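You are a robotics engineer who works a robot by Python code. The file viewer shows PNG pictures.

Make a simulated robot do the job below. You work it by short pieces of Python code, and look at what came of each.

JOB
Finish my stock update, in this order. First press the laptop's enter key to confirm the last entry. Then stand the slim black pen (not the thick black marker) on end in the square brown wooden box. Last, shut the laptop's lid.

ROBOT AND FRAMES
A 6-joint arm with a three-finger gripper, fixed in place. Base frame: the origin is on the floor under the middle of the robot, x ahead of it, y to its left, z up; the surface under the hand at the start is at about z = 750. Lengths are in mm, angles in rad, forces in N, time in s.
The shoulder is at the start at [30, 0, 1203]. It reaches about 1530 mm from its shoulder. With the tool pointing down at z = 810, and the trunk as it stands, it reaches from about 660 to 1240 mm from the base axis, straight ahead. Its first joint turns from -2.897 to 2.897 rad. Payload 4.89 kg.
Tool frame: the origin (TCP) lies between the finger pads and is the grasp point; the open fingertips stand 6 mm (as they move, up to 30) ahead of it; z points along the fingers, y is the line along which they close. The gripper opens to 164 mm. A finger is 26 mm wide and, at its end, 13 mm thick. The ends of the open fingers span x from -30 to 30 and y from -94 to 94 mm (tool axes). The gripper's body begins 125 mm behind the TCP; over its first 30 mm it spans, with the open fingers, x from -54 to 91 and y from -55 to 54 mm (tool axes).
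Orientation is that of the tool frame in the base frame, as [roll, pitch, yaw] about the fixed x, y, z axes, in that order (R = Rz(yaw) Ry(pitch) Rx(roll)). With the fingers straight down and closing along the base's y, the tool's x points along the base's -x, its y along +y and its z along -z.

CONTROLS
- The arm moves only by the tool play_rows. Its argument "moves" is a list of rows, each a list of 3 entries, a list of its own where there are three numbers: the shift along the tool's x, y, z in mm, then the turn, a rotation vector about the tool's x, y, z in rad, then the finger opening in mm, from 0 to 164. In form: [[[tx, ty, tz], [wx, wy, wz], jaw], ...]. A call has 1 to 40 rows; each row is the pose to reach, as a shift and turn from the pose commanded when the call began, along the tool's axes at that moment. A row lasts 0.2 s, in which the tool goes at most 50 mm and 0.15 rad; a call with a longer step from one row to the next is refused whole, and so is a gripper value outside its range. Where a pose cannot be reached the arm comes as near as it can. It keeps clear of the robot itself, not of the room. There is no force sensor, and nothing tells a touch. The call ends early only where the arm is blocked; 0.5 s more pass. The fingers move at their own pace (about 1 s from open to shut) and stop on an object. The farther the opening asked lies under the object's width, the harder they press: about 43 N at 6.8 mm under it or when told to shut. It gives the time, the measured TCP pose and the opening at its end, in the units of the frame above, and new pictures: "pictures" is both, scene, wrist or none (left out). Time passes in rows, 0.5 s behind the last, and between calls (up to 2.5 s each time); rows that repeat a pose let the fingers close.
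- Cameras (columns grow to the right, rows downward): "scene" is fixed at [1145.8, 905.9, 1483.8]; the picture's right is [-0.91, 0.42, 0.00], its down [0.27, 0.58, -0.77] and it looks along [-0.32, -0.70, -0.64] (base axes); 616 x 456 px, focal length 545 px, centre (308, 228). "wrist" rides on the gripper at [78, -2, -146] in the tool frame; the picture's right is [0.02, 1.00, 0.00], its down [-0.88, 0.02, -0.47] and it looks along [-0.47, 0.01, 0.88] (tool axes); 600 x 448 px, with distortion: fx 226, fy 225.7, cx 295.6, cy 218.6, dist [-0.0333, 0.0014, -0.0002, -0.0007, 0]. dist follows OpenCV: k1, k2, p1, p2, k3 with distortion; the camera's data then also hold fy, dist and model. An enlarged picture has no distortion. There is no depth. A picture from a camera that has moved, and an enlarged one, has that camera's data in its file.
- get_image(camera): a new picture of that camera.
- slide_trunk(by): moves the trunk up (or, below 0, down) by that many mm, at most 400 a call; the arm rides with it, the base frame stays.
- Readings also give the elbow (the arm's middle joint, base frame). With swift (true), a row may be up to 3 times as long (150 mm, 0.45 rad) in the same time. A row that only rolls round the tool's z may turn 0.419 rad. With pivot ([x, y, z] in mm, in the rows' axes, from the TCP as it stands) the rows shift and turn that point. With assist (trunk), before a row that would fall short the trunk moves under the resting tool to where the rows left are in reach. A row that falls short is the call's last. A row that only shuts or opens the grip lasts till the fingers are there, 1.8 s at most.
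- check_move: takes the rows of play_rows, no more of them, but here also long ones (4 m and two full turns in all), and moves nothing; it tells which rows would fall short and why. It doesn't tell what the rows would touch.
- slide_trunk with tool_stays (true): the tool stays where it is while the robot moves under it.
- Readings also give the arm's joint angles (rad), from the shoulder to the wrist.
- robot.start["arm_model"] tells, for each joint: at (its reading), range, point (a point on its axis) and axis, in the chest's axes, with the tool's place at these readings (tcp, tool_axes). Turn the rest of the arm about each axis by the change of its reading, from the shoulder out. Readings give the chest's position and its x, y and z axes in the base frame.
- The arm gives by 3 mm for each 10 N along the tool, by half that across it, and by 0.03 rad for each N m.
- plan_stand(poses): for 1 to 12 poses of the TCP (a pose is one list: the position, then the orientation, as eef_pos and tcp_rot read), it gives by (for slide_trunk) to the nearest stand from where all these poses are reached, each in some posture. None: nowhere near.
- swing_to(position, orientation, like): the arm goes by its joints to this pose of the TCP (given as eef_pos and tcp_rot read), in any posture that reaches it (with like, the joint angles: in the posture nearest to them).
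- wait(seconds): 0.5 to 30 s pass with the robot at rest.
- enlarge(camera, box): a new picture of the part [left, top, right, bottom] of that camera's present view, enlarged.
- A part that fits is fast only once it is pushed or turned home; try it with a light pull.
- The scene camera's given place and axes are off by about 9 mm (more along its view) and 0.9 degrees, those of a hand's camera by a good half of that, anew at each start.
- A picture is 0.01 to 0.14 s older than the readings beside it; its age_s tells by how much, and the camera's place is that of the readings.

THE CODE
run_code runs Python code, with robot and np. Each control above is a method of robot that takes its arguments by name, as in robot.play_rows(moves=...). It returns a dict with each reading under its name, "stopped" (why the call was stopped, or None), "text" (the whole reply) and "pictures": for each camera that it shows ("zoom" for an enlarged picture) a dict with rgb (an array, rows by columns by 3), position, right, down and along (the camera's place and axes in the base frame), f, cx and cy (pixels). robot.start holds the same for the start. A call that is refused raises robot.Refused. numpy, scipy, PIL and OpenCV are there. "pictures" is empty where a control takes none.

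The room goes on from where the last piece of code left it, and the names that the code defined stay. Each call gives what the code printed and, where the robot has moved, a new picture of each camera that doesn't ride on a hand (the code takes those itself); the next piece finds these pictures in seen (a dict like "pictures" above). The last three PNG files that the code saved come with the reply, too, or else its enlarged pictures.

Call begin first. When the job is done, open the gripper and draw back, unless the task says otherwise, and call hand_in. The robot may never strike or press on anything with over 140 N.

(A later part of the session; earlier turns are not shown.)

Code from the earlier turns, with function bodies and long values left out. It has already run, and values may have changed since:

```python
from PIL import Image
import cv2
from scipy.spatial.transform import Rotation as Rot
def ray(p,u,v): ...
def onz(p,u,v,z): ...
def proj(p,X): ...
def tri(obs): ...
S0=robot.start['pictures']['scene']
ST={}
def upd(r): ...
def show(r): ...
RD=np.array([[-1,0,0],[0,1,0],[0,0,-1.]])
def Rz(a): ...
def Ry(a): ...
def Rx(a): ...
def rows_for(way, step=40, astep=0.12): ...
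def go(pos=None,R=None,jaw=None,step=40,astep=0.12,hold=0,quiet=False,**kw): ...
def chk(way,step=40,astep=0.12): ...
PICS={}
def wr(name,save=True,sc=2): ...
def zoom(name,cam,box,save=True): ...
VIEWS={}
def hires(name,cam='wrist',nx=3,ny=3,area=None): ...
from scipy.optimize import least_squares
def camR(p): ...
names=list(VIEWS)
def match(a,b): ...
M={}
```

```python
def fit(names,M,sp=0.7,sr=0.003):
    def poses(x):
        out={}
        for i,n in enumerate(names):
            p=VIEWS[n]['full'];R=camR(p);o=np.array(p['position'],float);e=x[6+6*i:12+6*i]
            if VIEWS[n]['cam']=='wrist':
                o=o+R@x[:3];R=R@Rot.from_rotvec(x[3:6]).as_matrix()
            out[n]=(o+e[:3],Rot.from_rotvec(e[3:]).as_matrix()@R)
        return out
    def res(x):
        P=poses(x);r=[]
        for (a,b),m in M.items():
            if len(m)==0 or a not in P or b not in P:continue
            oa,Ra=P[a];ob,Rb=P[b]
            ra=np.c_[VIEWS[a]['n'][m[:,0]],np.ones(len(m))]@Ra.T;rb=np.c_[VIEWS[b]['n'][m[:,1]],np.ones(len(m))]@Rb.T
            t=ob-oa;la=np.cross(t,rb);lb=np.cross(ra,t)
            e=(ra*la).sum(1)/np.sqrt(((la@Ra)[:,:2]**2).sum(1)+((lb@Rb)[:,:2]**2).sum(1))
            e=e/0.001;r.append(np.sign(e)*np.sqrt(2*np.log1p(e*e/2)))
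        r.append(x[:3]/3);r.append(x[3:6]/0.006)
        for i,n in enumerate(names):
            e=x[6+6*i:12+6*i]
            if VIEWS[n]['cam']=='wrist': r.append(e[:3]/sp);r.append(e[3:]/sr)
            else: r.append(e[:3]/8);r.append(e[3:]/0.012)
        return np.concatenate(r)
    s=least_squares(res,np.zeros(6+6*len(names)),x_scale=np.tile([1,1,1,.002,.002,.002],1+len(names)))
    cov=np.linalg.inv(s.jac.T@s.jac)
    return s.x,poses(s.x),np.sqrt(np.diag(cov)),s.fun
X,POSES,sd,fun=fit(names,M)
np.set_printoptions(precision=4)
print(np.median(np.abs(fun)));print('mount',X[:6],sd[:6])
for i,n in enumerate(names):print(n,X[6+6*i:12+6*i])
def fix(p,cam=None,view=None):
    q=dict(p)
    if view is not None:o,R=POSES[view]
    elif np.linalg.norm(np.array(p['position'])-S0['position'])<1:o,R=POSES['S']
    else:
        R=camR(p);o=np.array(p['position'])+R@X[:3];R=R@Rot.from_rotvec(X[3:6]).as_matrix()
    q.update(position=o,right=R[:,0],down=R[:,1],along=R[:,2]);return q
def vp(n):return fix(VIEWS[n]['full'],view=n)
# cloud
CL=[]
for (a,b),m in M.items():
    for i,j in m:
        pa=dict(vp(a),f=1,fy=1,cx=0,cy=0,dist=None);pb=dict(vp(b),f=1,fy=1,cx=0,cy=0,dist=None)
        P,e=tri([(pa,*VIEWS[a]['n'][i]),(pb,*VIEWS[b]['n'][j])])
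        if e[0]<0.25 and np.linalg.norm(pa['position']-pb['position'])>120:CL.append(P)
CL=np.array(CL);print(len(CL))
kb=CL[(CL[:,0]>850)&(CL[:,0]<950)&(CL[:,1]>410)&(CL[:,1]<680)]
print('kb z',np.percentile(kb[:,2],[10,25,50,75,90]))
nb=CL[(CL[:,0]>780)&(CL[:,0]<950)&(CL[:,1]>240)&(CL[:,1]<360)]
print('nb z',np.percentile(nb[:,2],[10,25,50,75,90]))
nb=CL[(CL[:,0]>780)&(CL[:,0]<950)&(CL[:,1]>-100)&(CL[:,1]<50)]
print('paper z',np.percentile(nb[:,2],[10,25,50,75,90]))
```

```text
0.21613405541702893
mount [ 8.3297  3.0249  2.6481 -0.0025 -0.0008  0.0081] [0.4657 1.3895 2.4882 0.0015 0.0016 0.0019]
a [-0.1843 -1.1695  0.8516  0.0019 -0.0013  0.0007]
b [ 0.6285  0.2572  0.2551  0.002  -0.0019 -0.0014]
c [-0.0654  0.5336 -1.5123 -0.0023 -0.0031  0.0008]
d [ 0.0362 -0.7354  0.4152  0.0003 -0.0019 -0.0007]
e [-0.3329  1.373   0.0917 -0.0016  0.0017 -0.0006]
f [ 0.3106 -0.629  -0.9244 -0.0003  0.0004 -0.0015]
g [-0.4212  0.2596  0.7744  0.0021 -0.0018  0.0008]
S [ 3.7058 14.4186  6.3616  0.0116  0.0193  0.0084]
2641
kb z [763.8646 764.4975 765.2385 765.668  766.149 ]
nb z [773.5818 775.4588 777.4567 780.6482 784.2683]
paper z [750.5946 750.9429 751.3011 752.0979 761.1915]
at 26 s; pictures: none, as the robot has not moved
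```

```python
def ortho(tiles,x0,x1,y0,y1,z,sc=6,grid=10):
    # picture: up=+x, left=+y
    xs=x1-(np.arange(int((x1-x0)*sc))+.5)/sc;ys=y1-(np.arange(int((y1-y0)*sc))+.5)/sc
    XX,YY=np.meshgrid(xs,ys,indexing='ij');P=np.c_[XX.ravel(),YY.ravel(),np.full(XX.size,z)]
    out=np.zeros(XX.shape+(3,),np.uint8)
    for t in tiles:
        uv=proj(t,P).reshape(XX.shape+(2,)).astype(np.float32);H,W=t['rgb'].shape[:2]
        ok=(uv[...,0]>0)&(uv[...,0]<W-1)&(uv[...,1]>0)&(uv[...,1]<H-1)
        im=cv2.remap(t['rgb'],uv[...,0],uv[...,1],cv2.INTER_CUBIC);out[ok]=im[ok]
    out=(255*(out/255.)**0.7).astype(np.uint8)
    for x in np.arange(np.ceil(x0/grid)*grid,x1,grid):
        r=int((x1-x)*sc);cv2.line(out,(0,r),(12,r),(255,0,0),1);cv2.putText(out,str(int(x)),(14,r+4),0,0.4,(255,60,60),1)
        for y in np.arange(np.ceil(y0/grid)*grid,y1,grid):cv2.circle(out,(int((y1-y)*sc),r),1,(255,0,0),-1)
    for y in np.arange(np.ceil(y0/grid)*grid,y1,grid):
        c=int((y1-y)*sc);cv2.line(out,(c,0),(c,12),(255,0,0),1);cv2.putText(out,str(int(y)),(c-12,24),0,0.4,(255,60,60),1)
    return out
def vt(n):return [fix(t,view=n) for t in VIEWS[n]['tiles']]
ims=[ortho(vt(n),860,950,390,460,765.3) for n in 'abS']
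Image.fromarray(np.hstack(ims)).save('k.png')
ims=[ortho(vt(n),760,900,220,350,786,sc=4) for n in 'acS']
Image.fromarray(np.hstack(ims)).save('p.png')
# finger model
v=VIEWS['g'];p=fix(v['full']);im=cv2.resize(p['rgb'],None,fx=2,fy=2,interpolation=cv2.INTER_CUBIC)
for pt in [(13,-82,6),(-13,-82,6),(30,82,6),(4,82,6),(-4,82,6),(-30,82,6),(13,-94,6)]:
    for pp,c in((p,(255,0,0)),(v['full'],(0,0,255))):
        u=proj(pp,v['pos']+v['R']@np.array(pt))[0]*2;cv2.circle(im,(int(u[0]),int(u[1])),3,c,-1)
Image.fromarray(im).save('fm.png')
```

```text
at 26 s; pictures: k.png, p.png, fm.png
```

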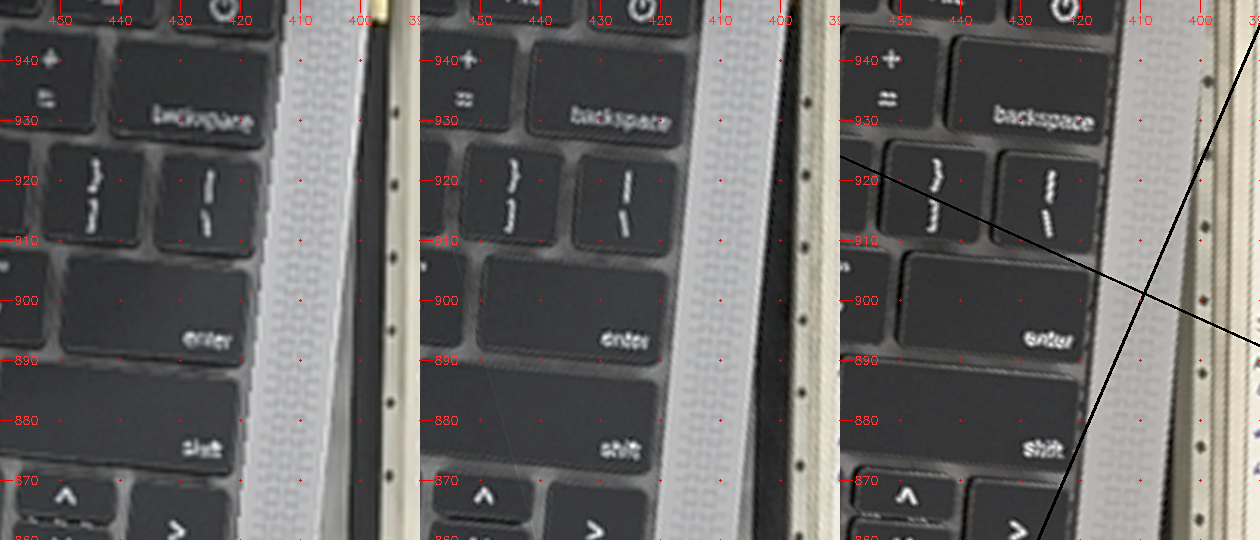

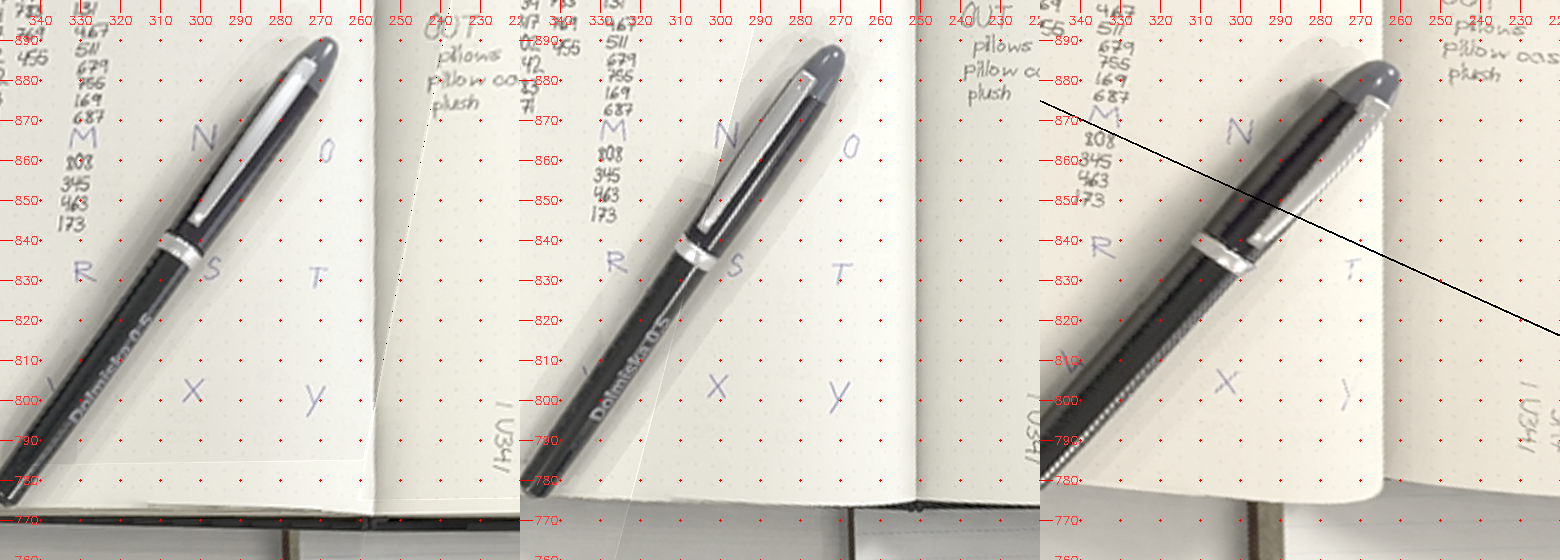

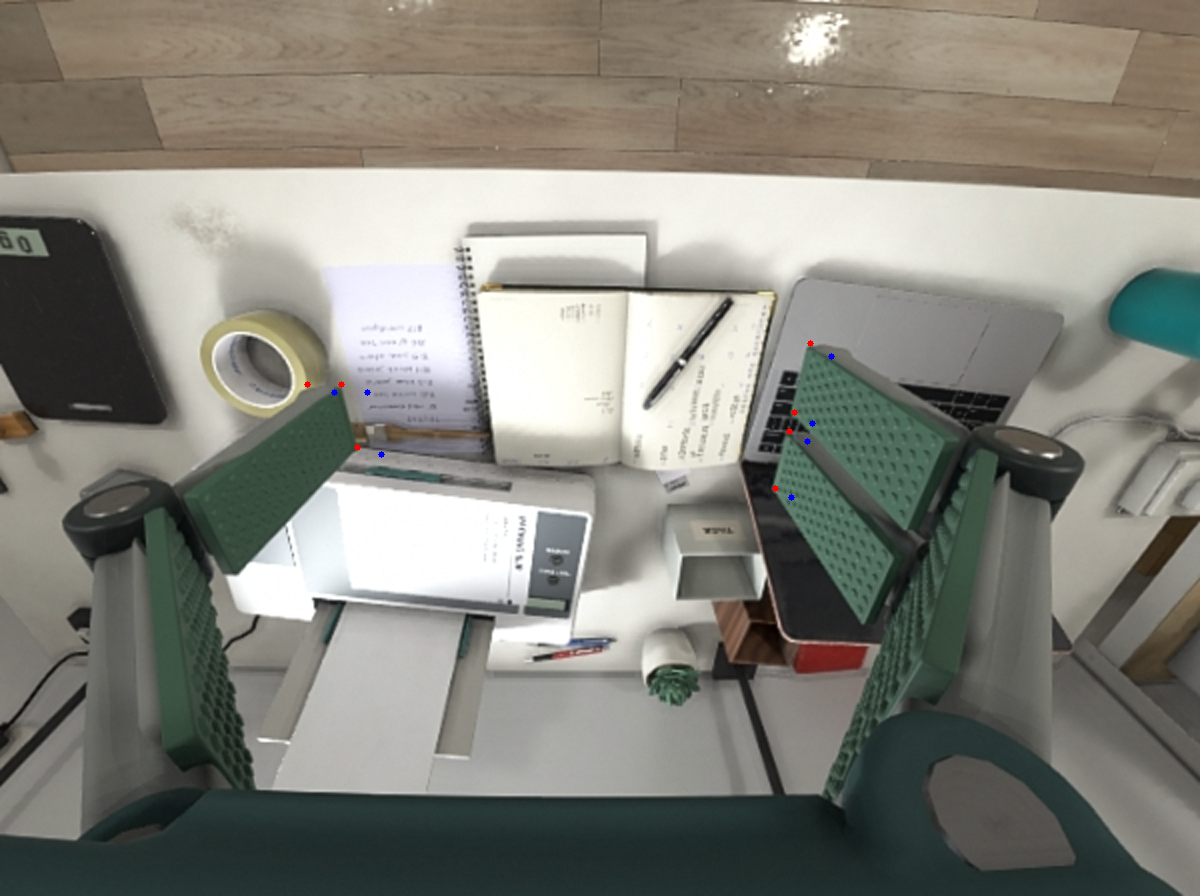

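```python
KEY=np.array([898.5,434.3,765.3])
Rk=Rz(np.radians(5))@Ry(np.radians(-25))@Rx(np.radians(-10))@RD
print(Rk)
for c in [(30,13,30),(30,0,30),(4,13,30),(13,-13,30),(13,0,30),(-4,13,30)]:print(c,Rk@np.array(c))
TIP=np.array([30,10,30.])
go(jaw=0,hold=5)
tgt=KEY+[0,0,70]-Rk@TIP
chk([(tgt,Rk,0)])
go((820,400,980),Rk)
go(tgt,Rk,step=25,hold=1)
def tipview(name,pt,hw=30,hs=25,marks=()):
    out=[]
    for cam,h in(('wrist',hw),('scene',hs)):
        f=fix(robot.get_image(camera=cam)['pictures'][cam]);u,v=proj(f,pt)[0];H,W=f['rgb'].shape[:2]
        a=h*W/H;u=min(max(u,a),W-a);v=min(max(v,h),H-h)
        z=fix(robot.enlarge(camera=cam,box=[int(u-a),int(v-h),int(u+a),int(v+h)])['pictures']['zoom']);PICS[name+cam[0]]=z
        im=(255*(z['rgb']/255.)**0.7).astype(np.uint8).copy()
        for m in marks:
            q=proj(z,m)[0];cv2.circle(im,(int(round(q[0])),int(round(q[1]))),2,(255,0,0),-1)
        out.append(cv2.copyMakeBorder(im,0,456-im.shape[0],0,616-im.shape[1],0))
    Image.fromarray(np.hstack(out)).save(name+'.png')
def T(c):return ST['pos']+ST['R']@np.array(c,float)
tipview('t1',T(TIP),50,40,[T(c) for c in [(30,13,30),(30,0,30),(4,13,30),(-4,13,30),(-30,13,30),(13,-13,30),(13,0,30)]])
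wr('w3')
```

```text
[[-0.9029 -0.0127  0.4297]
 [-0.079   0.9875 -0.1367]
 [-0.4226 -0.1574 -0.8925]]
(30, 13, 30) [-14.3587   6.3658 -41.5006]
(30, 0, 30) [-14.1933  -6.4711 -39.4547]
(4, 13, 30) [  9.1156   8.4196 -30.5126]
(13, -13, 30) [  1.3207 -17.9652 -30.2243]
(13, 0, 30) [  1.1553  -5.1283 -32.2702]
(-4, 13, 30) [ 16.3385   9.0515 -27.1316]
t 28.8 pos [763.2, 201.9, 1079.6] rot [-3.134, -0.008, -3.138] gap 0.0 q [-0.269, 0.442, 0.0, 2.295, -0.002, 1.581, 0.265] elbow [273.5, 68.5, 1735.9] stopped None
every row is in reach
t 31.1 pos [819.4, 398.4, 980.0] rot [-2.973, 0.435, -3.058] gap 0.0 q [-0.585, 0.644, 0.0, 2.477, -0.37, 1.285, 0.593] elbow [327.3, 195.6, 1677.3] stopped None
t 33.5 pos [910.2, 430.0, 876.5] rot [-2.971, 0.433, -3.058] gap 0.0 q [-0.559, 0.885, 0.0, 2.494, -0.363, 1.276, 0.567] elbow [420.6, 245.3, 1578.5] stopped None
at 34 s; pictures: scene, t1.png, w3.png
```

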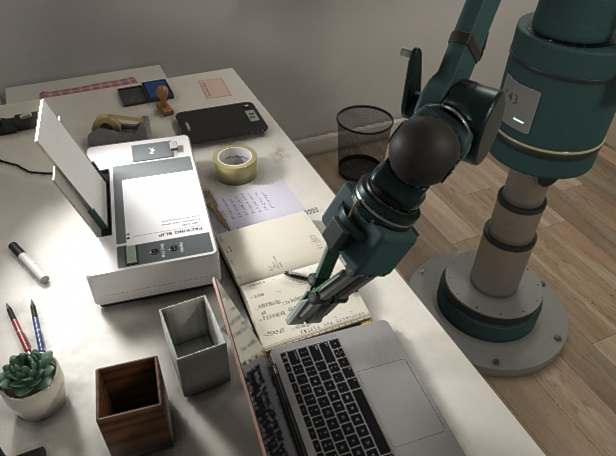

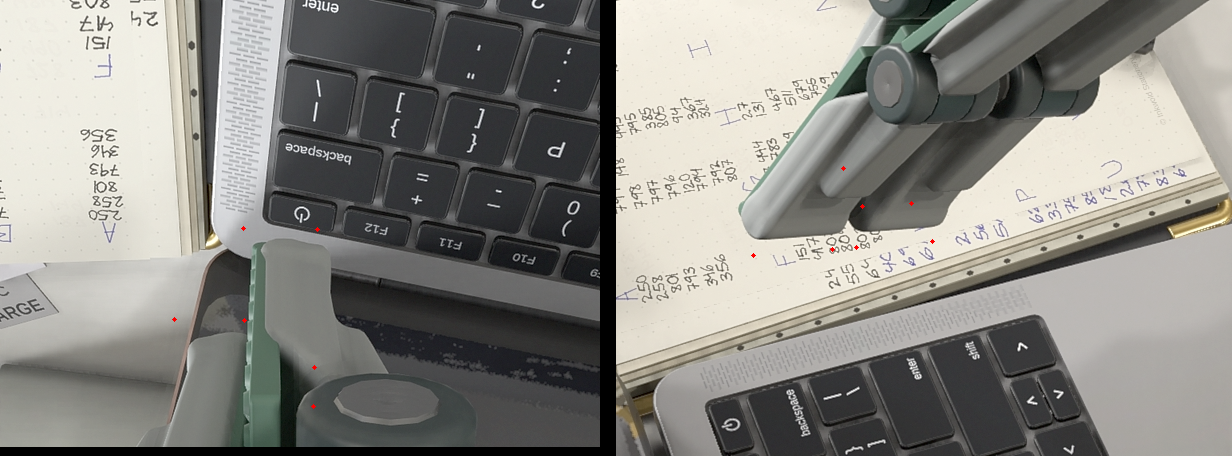

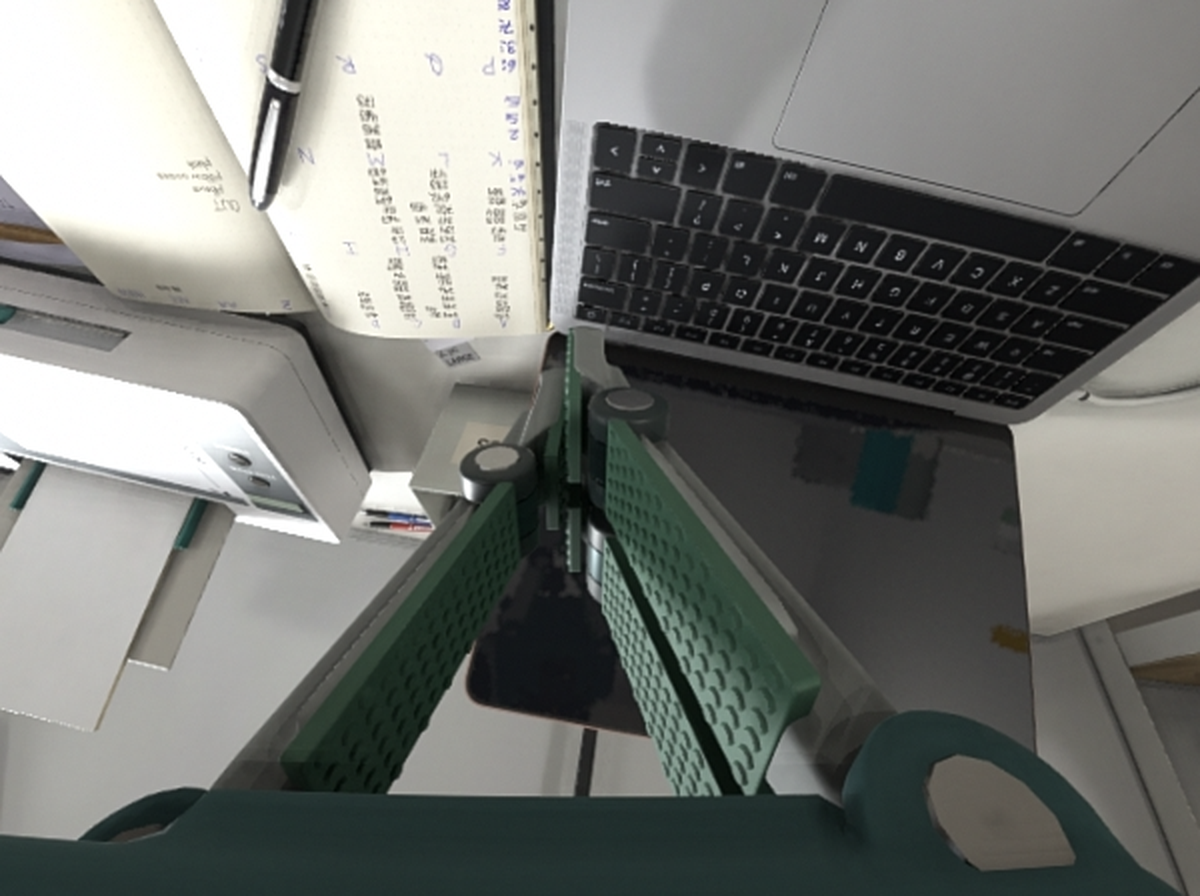

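```python
def toT(P):return ST['R'].T@(P-ST['pos'])
P,e=tri([(PICS['t1w'],328,247),(PICS['t1s'],946-616,224)]);print(toT(P),e)
def onT(p,u,v,ax,val):
    o,d=ray(p,u,v);o=toT(o);d=ST['R'].T@d;return o+d*(val-o[ax])/d[ax]
for uv in[(746,238),(835,238),(866,229),(946,226)]:print(onT(PICS['t1s'],uv[0]-616,uv[1],1,13))
print(onT(PICS['t1w'],328,247,0,30),onT(PICS['t1w'],252,244,0,30),onT(PICS['t1w'],300,241,0,30))
go(KEY+[0,0,20]-Rk@np.array([29,11,26.]),Rk,step=15,hold=1)
tipview('t2',T(TIP),35,25,[T(c) for c in [(30,13,26),(30,0,26),(-30,13,26)]]+[KEY])
```

```text
[29.0378 14.4145 20.9846] [0.3687 0.3687]
[-36.4636  13.      22.1016]
[-5.9061 13.     25.0842]
[ 2.6946 13.     22.0734]
[31.0171 13.     23.4398]
[30.     14.6366 18.1049] [30.      1.9911 19.3349] [30.     9.998 21.677]
t 34.8 pos [914.9, 430.1, 823.6] rot [-2.963, 0.437, -3.056] gap 0.0 q [-0.559, 0.96, 0.0, 2.55, -0.37, 1.276, 0.565] elbow [438.8, 257.7, 1540.0] stopped None
at 35 s; pictures: scene, t2.png
```

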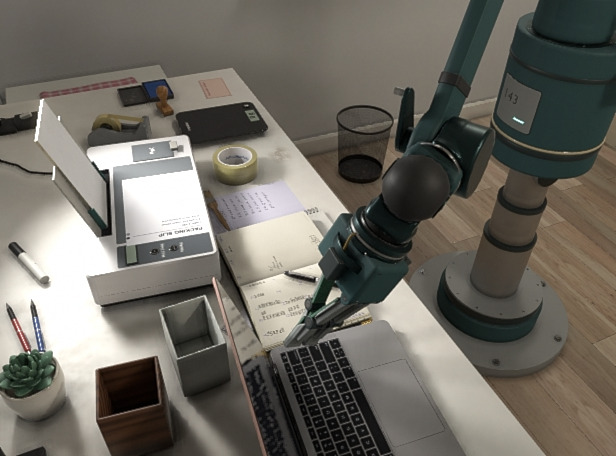

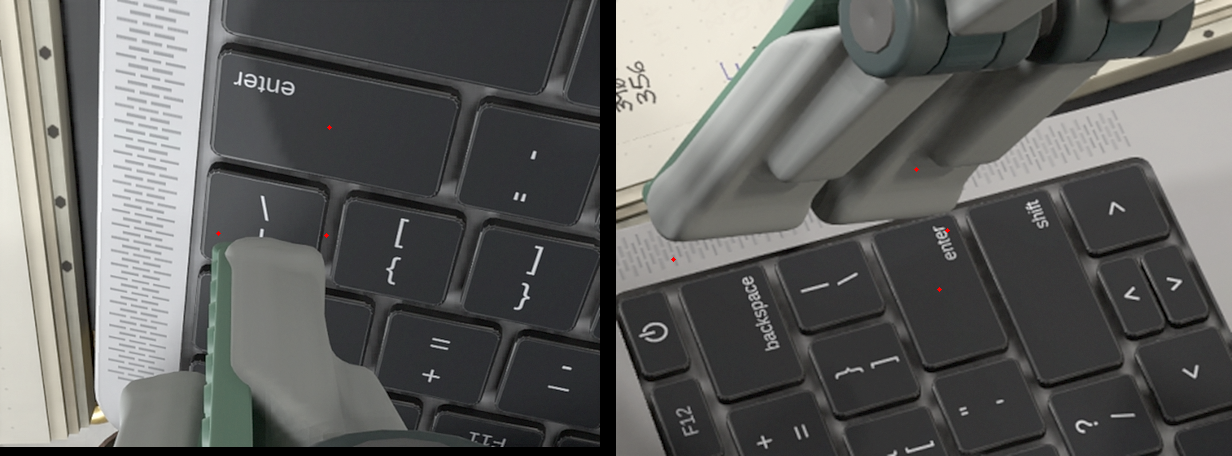

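```python
TIP=np.array([29.5,11,22.])
def rel(d,n=None,hold=1,jaw=None,step=10):
    d=np.array(d,float)
    return go(ST['pos']+d,ST['R'],jaw=jaw,step=step,hold=hold)
print(T(TIP)-KEY)
rel(KEY+[0,1,10]-T(TIP))
print(T(TIP)-KEY)
tipview('t3',KEY,28,19,[KEY,T(TIP)])
```

```text
[-0.8679  1.2606 24.4289]
t 35.8 pos [915.2, 429.6, 808.4] rot [-2.963, 0.437, -3.056] gap 0.0 q [-0.557, 0.983, 0.0, 2.564, -0.37, 1.276, 0.564] elbow [448.6, 262.0, 1534.0] stopped None
[-0.5679  0.7606  9.2289]
at 36 s; pictures: scene, t3.png
```

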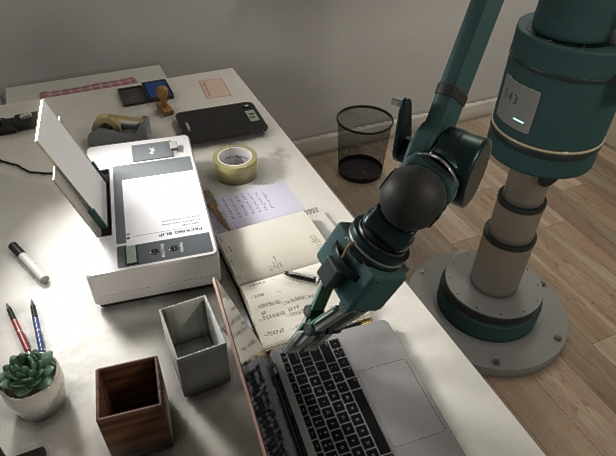

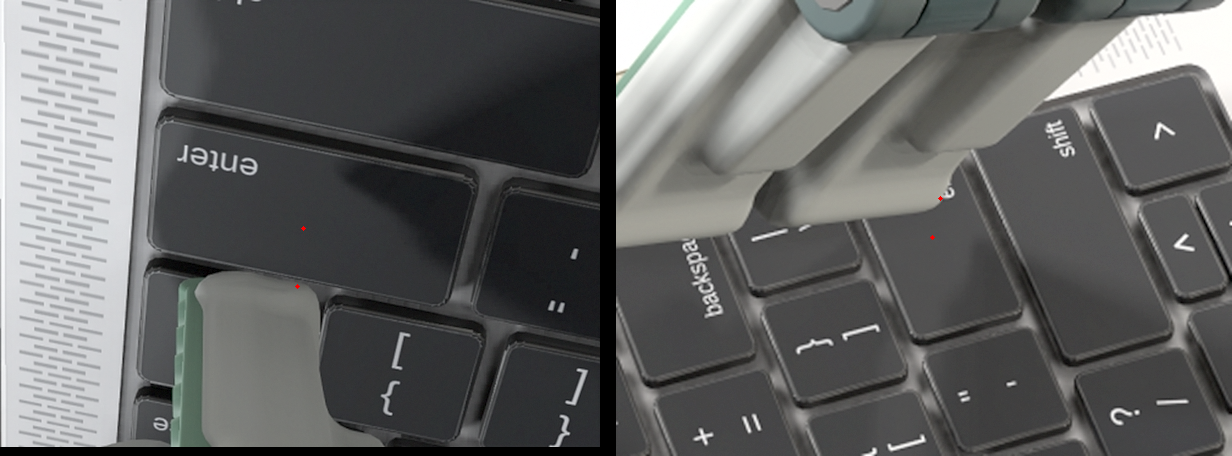

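```python
def keyshot():
    f=fix(robot.get_image(camera='wrist')['pictures']['wrist']);u,v=proj(f,KEY+[-4,0,0])[0]
    z=fix(robot.enlarge(camera='wrist',box=[int(u-56),int(v-42),int(u+56),int(v+42)])['pictures']['zoom'])
    return z,ortho([z],862,922,402,472,765.3,sc=10,grid=1000)
def shift(a,b,x0,x1,y0,y1):
    r0,r1,c0,c1=[int(t) for t in((922-x1)*10,(922-x0)*10,(472-y1)*10,(472-y0)*10)]
    A=cv2.cvtColor(a,cv2.COLOR_RGB2GRAY)[r0:r1,c0:c1];B=cv2.cvtColor(b,cv2.COLOR_RGB2GRAY)[r0-25:r1+25,c0-25:c1+25]
    m=cv2.matchTemplate(B,A,cv2.TM_CCOEFF_NORMED);_,mx,_,l=cv2.minMaxLoc(m);return np.array([-(l[1]-25)/10,-(l[0]-25)/10,round(mx,2)])
z0,o0=keyshot()
def keystate():
    z,o=keyshot()
    e=shift(o0,o,891,896.5,420.5,431);s=shift(o0,o,873,878,422,431);g=shift(o0,o,884,900,406,418)
    print('tip',T(TIP)-KEY,'enter',e,'shift',s,'grille',g);return z,o
rel([-0.3,1.5,-4]);z,o=keystate()
rel([0,0,-2]);z,o=keystate()
Image.fromarray(np.hstack([o0,o])).save('o.png')
tipview('t4',KEY,28,19,[KEY,T(TIP)])
```

```text
t 36.2 pos [914.8, 431.1, 806.2] rot [-2.963, 0.437, -3.056] gap 0.0 q [-0.557, 0.988, 0.0, 2.566, -0.37, 1.276, 0.565] elbow [452.2, 263.1, 1528.4] stopped None
tip [-0.9679  2.2606  7.0289] enter [ 0.8  -0.5   0.95] shift [ 0.8  -0.6   0.99] grille [ 0.8  -0.5   0.98]
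t 36.7 pos [915.7, 431.5, 803.4] rot [-2.963, 0.437, -3.056] gap 0.0 q [-0.559, 0.99, 0.0, 2.567, -0.37, 1.276, 0.565] elbow [447.1, 263.7, 1529.5] stopped None
tip [-0.0679  2.6606  4.2289] enter [1.1  1.2  0.96] shift [1.1  1.2  0.98] grille [-1.3   1.5   0.98]
at 37 s; pictures: scene, o.png, t4.png
```

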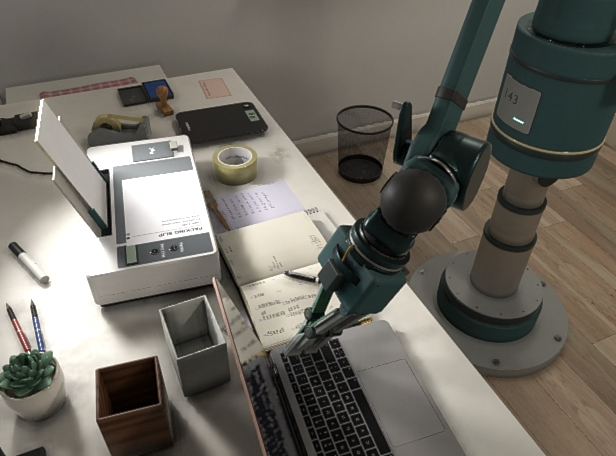

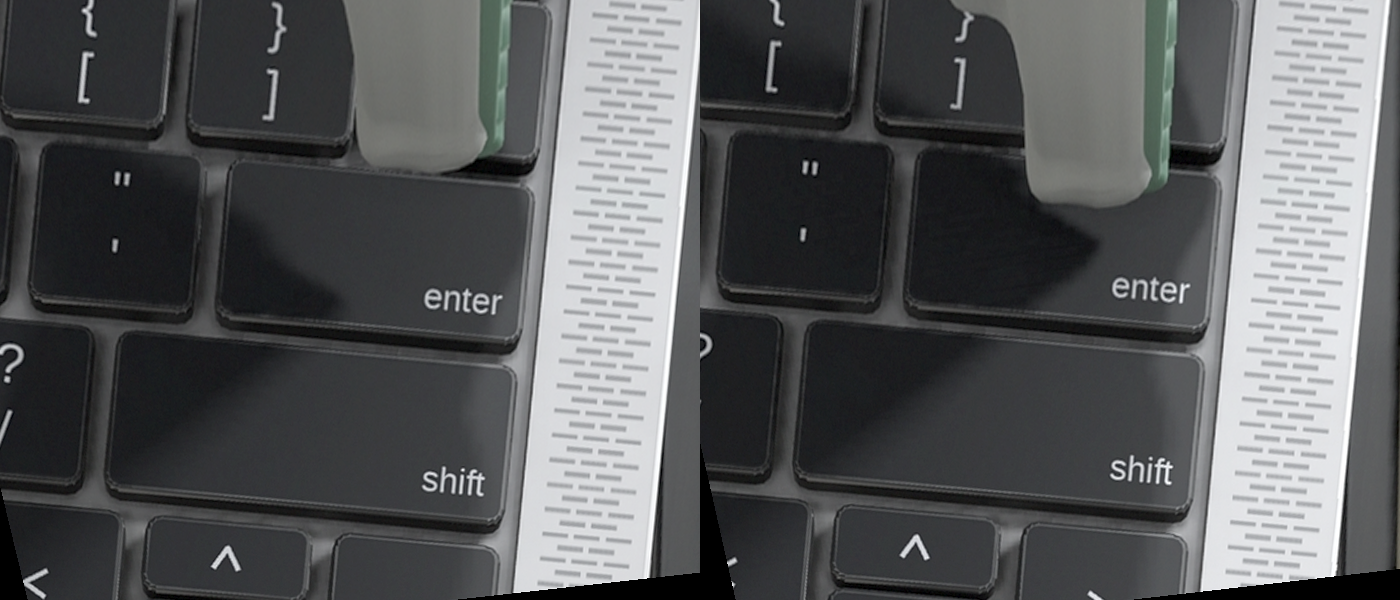

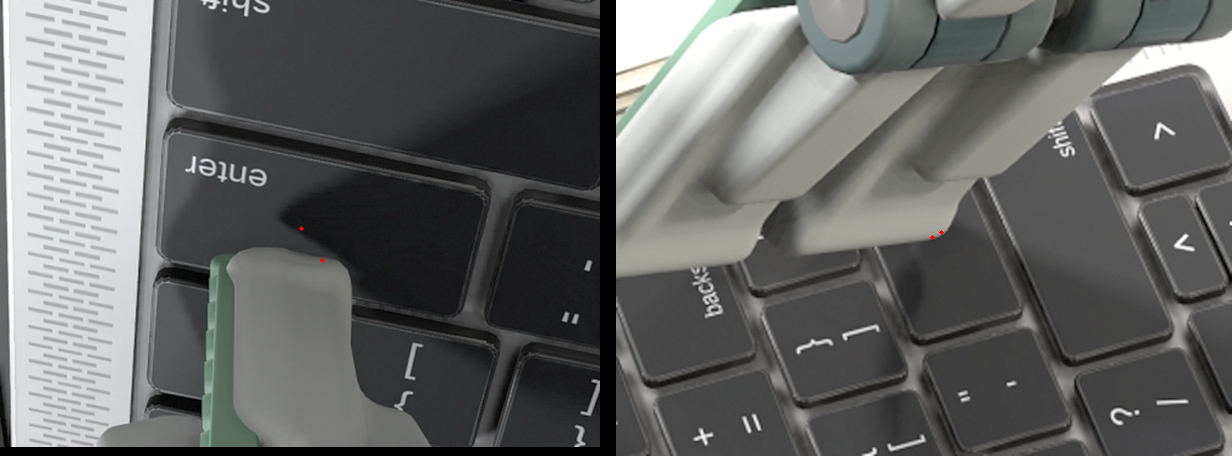

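```python
outs=[]
for i in range(3):
    rel([-0.3,0,-2]);z,o=keystate();outs.append(o)
    e=shift(o0,o,891,896.5,420.5,431);s=shift(o0,o,873,878,422,431)
    if e[0]-s[0]<-0.35:break
Image.fromarray(np.hstack(outs[-2:])).save('o.png')
tipview('t5',KEY,28,19,[KEY,T(TIP)])
```

```text
t 37.2 pos [915.0, 431.5, 801.9] rot [-2.963, 0.437, -3.056] gap 0.0 q [-0.559, 0.993, 0.0, 2.569, -0.37, 1.276, 0.565] elbow [452.9, 263.2, 1528.4] stopped None
tip [-0.7679  2.6606  2.7289] enter [0.4  1.4  0.96] shift [0.8  1.3  0.97] grille [-1.7   1.6   0.98]
at 37 s; pictures: scene, o.png, t5.png
```

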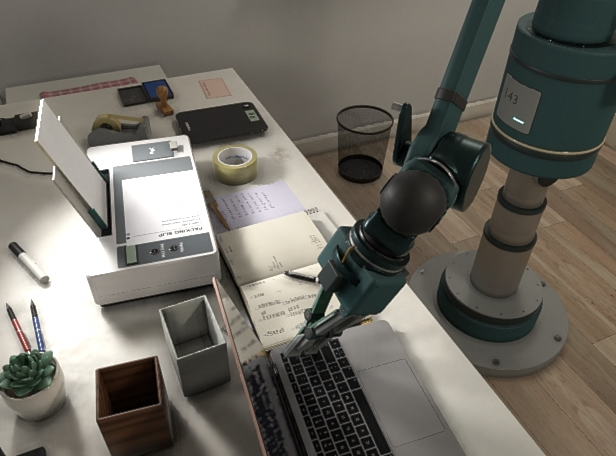

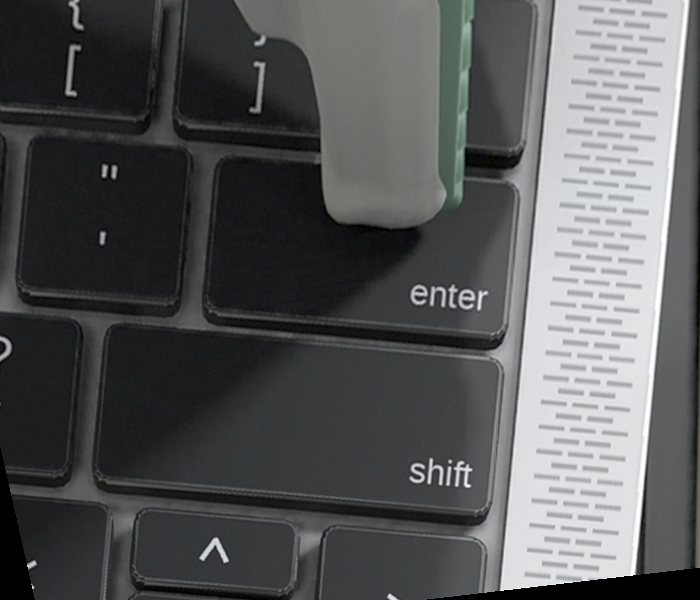

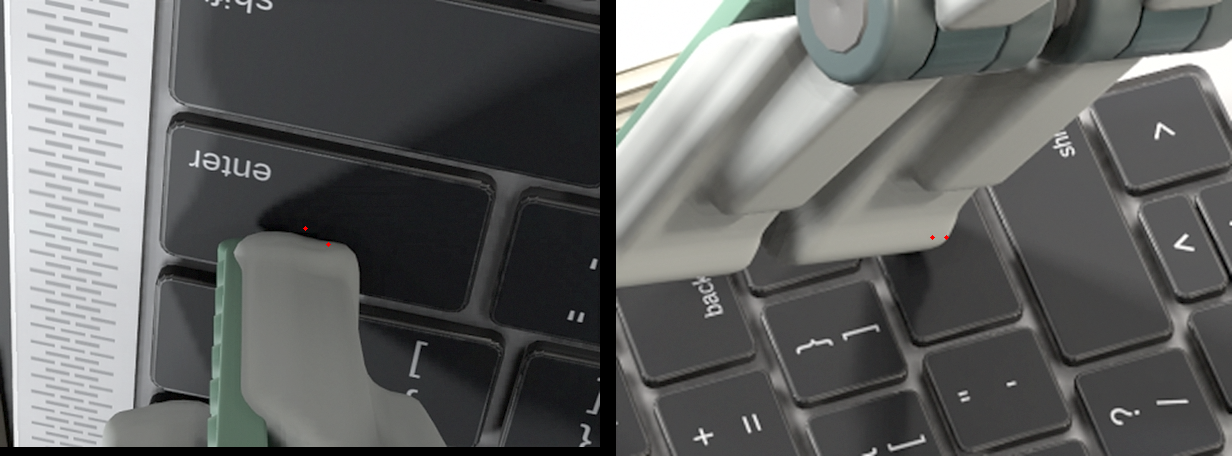

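```python
outs=[]
for i in range(2):
    rel([0,0,-1.2],hold=0);z,o=keystate();outs.append(o)
    print('   bracket',shift(o0,o,910,918,443,447),'quote',shift(o0,o,897,907,456,464))
Image.fromarray(np.hstack(outs[-2:])).save('o.png')
tipview('t6',KEY,28,19,[KEY,T(TIP)])
```

```text
t 37.7 pos [915.6, 431.1, 801.3] rot [-2.963, 0.437, -3.056] gap 0.0 q [-0.559, 0.993, 0.0, 2.571, -0.37, 1.276, 0.565] elbow [450.7, 265.1, 1526.2] stopped None
tip [-0.1679  2.2606  2.1289] enter [-1.1   1.4   0.93] shift [-0.2   1.2   0.98] grille [2.2  1.   0.98]
   bracket [-0.2   1.3   0.79] quote [-0.2   1.3   0.97]
t 38.2 pos [914.6, 431.2, 800.2] rot [-2.965, 0.437, -3.056] gap 0.0 q [-0.559, 0.995, 0.0, 2.571, -0.37, 1.276, 0.565] elbow [448.3, 264.4, 1529.1] stopped None
tip [-1.1778  2.4072  1.0415] enter [0.9  0.9  0.93] shift [1.8  0.5  0.95] grille [1.9  0.5  0.95]
   bracket [2.   0.9  0.63] quote [2.   1.   0.96]
at 38 s; pictures: scene, o.png, t6.png
```

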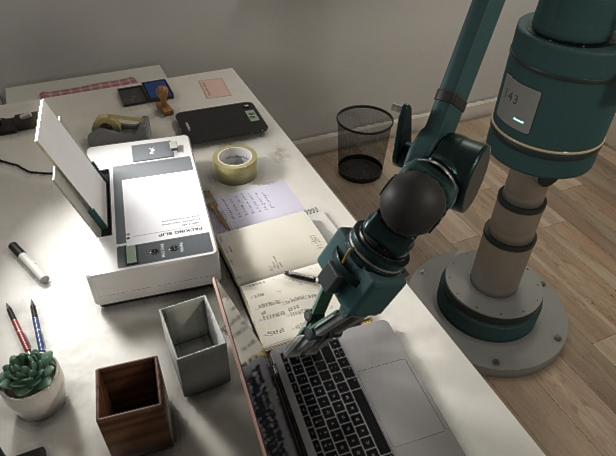

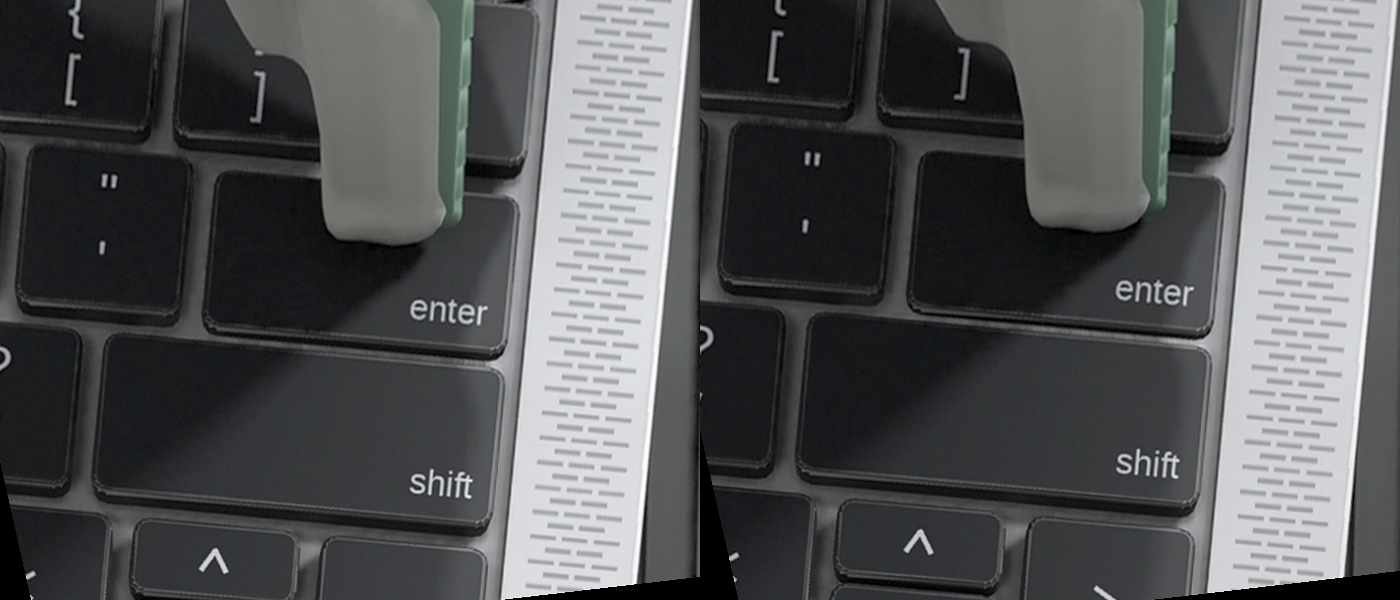

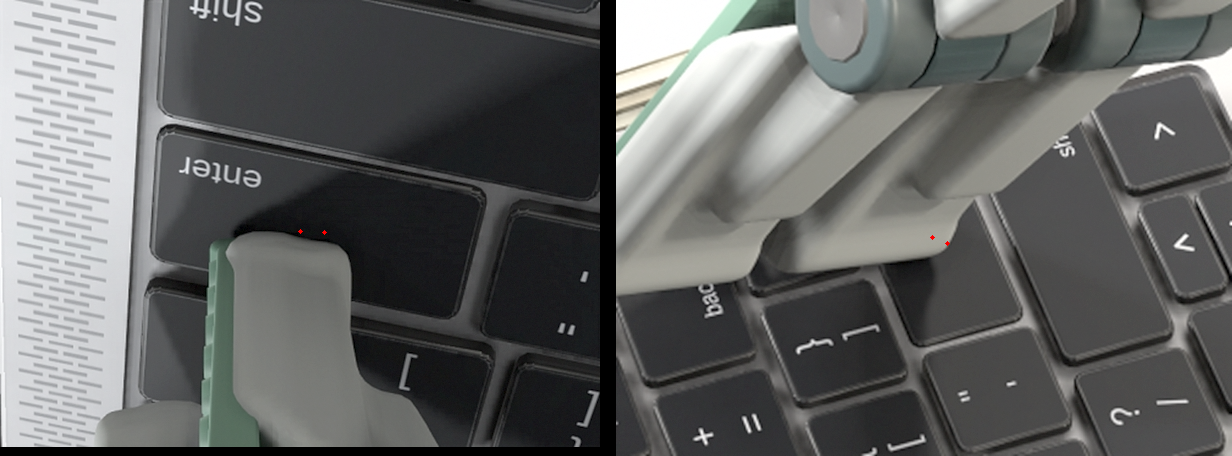

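```python
rel([0,0,10]);z,o=keystate()
rel([-20,0,110],step=30)
# pen: ortho at several heights
ims=[np.hstack([ortho(vt(n),760,900,255,365,z,sc=3.5) for n in 'abcS']) for z in (782,788)]
Image.fromarray(np.vstack(ims)).save('p.png')
ims=[ortho(vt(n),1130,1250,380,500,850,sc=4) for n in 'efS']
Image.fromarray(np.hstack(ims)).save('bx.png')
nb=CL[(CL[:,0]>770)&(CL[:,0]<900)&(CL[:,1]>260)&(CL[:,1]<380)]
for y in range(260,380,10):
    s=nb[(nb[:,1]>y)&(nb[:,1]<y+10)]
    if len(s):print(y,len(s),np.percentile(s[:,2],[25,50,75]),s[:,0].mean())
```

```text
t 38.9 pos [913.7, 431.6, 809.7] rot [-2.966, 0.435, -3.054] gap 0.0 q [-0.559, 0.983, 0.0, 2.562, -0.37, 1.278, 0.565] elbow [447.8, 260.1, 1530.6] stopped None
tip [-2.1612  2.7899 10.5814] enter [0.6  0.7  0.97] shift [0.5  0.6  0.95] grille [-1.8   0.9   0.98]
t 40.1 pos [894.7, 429.7, 918.2] rot [-2.966, 0.435, -3.054] gap 0.0 q [-0.569, 0.815, 0.0, 2.464, -0.372, 1.281, 0.576] elbow [394.7, 232.4, 1610.7] stopped None
260 1 [794.882 794.882 794.882] 883.4239529615517
270 9 [793.9596 794.4348 796.6949] 882.225528808447
280 2 [799.096  800.9953 802.8946] 881.5316991635382
290 5 [784.6979 784.726  784.8507] 861.4513476135778
300 17 [788.5584 789.2206 789.4852] 837.5845614752889
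310 9 [784.9134 785.789  787.2199] 824.9167268824272
320 135 [778.4698 779.102  779.4937] 873.4966774222006
330 80 [776.4722 777.2992 777.5855] 869.0703418182432
340 86 [774.7366 775.1987 775.58  ] 886.2763125749597
350 72 [772.6314 772.9942 773.2762] 877.0103249763865
360 12 [769.9973 770.3079 770.354 ] 826.643784372803
370 56 [765.9754 766.4261 767.0447] 879.535496409307
at 40 s; pictures: scene, p.png, bx.png
```

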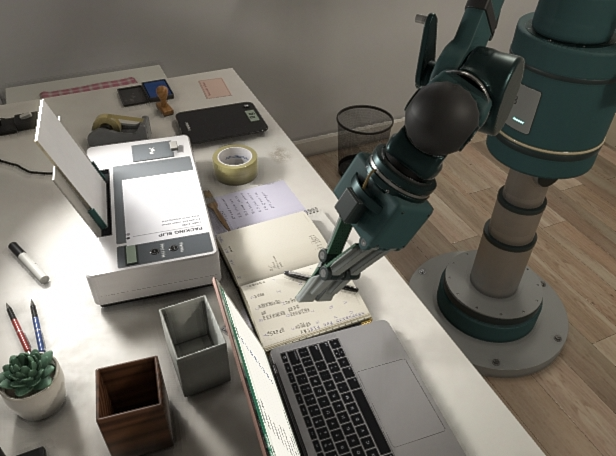

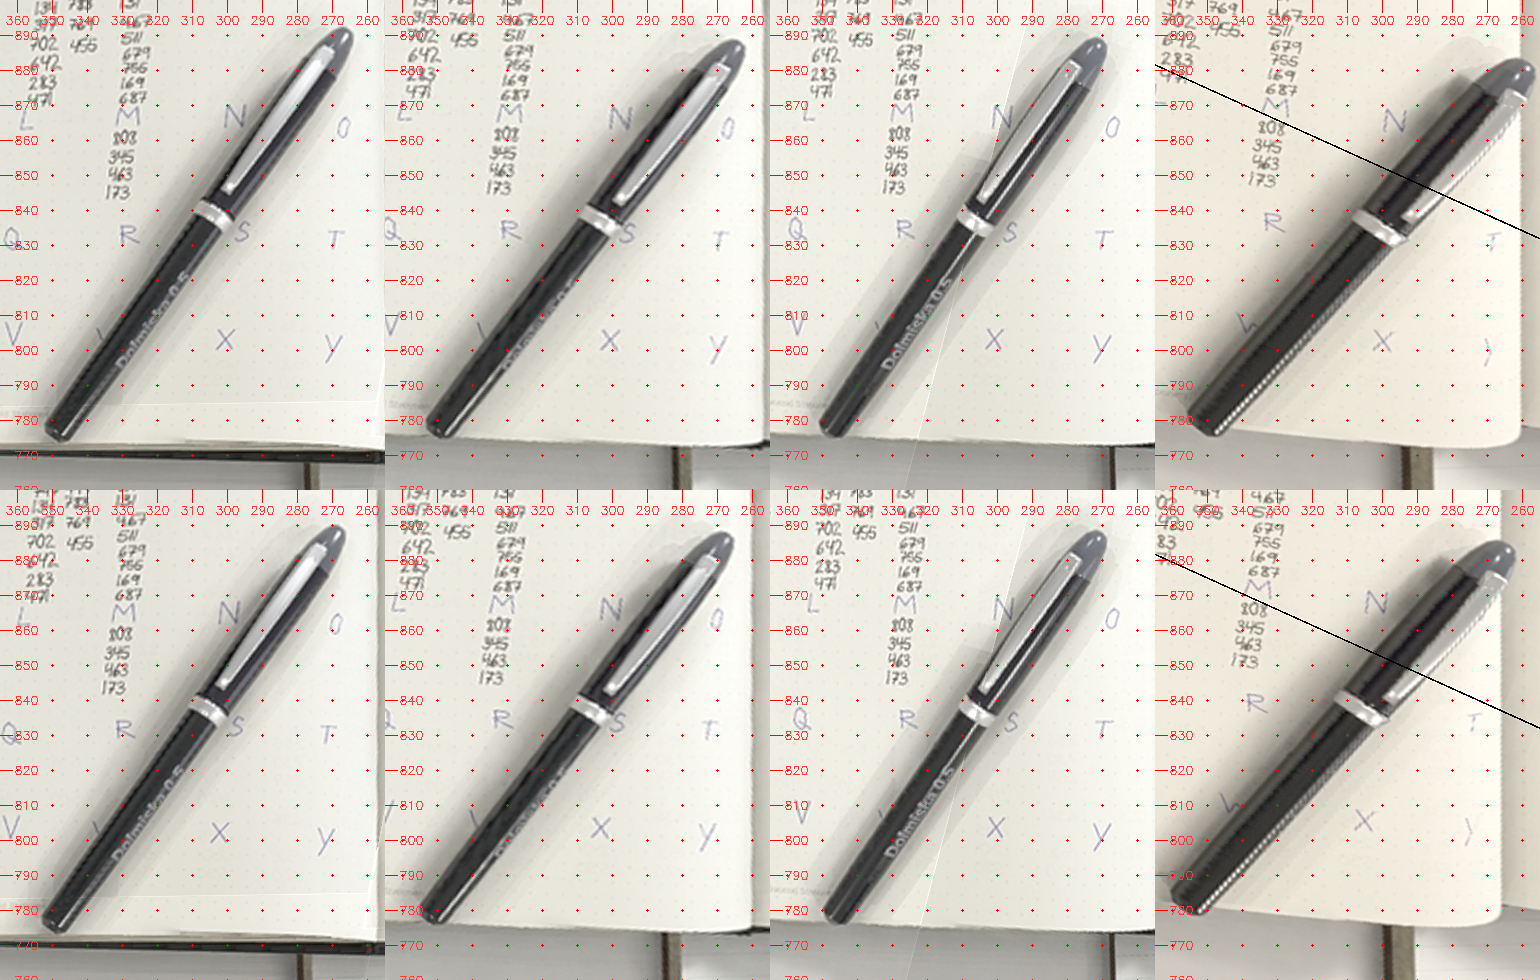

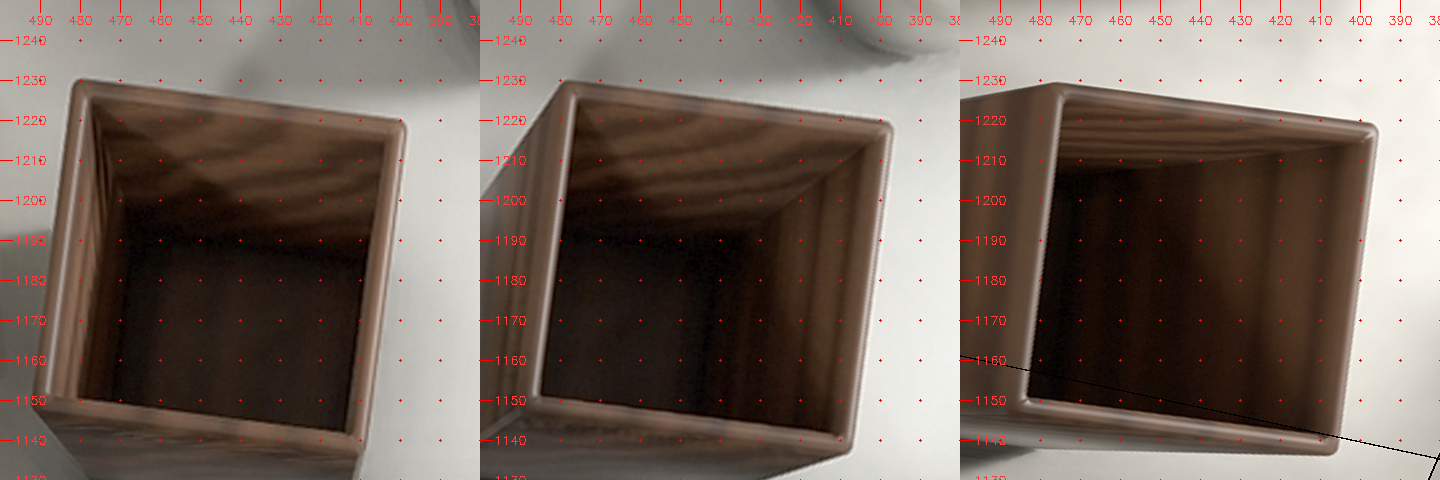

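```python
go((870,480,960),Ry(-0.45)@RD,jaw=120,hold=3)
p=fix(wr('w4'))
uv=proj(p,[[970,400,770],[1000,700,770],[1041,384,955],[1072,690,955]]);print(uv)
b=[int(max(0,uv[:,0].min()-10)),int(max(0,uv[:,1].min()-10)),int(min(600,uv[:,0].max()+10)),int(min(448,uv[:,1].max()+10))]
z=zoom('scr','wrist',b,False);Image.fromarray(z['rgb'][::-1,::-1]).resize((1200,894),Image.LANCZOS).save('scr.png')
```

```text
t 41.6 pos [867.4, 481.5, 960.6] rot [-3.137, 0.45, 3.14] gap 120.4 q [-0.599, 0.74, 0.0, 2.429, -0.271, 1.206, 0.651] elbow [360.5, 228.2, 1639.3] stopped None
[[238.9432 155.9517]
 [418.6501 173.0598]
 [216.308  286.4257]
 [428.3367 295.0885]]
at 42 s; pictures: scene, w4.png, scr.png
```

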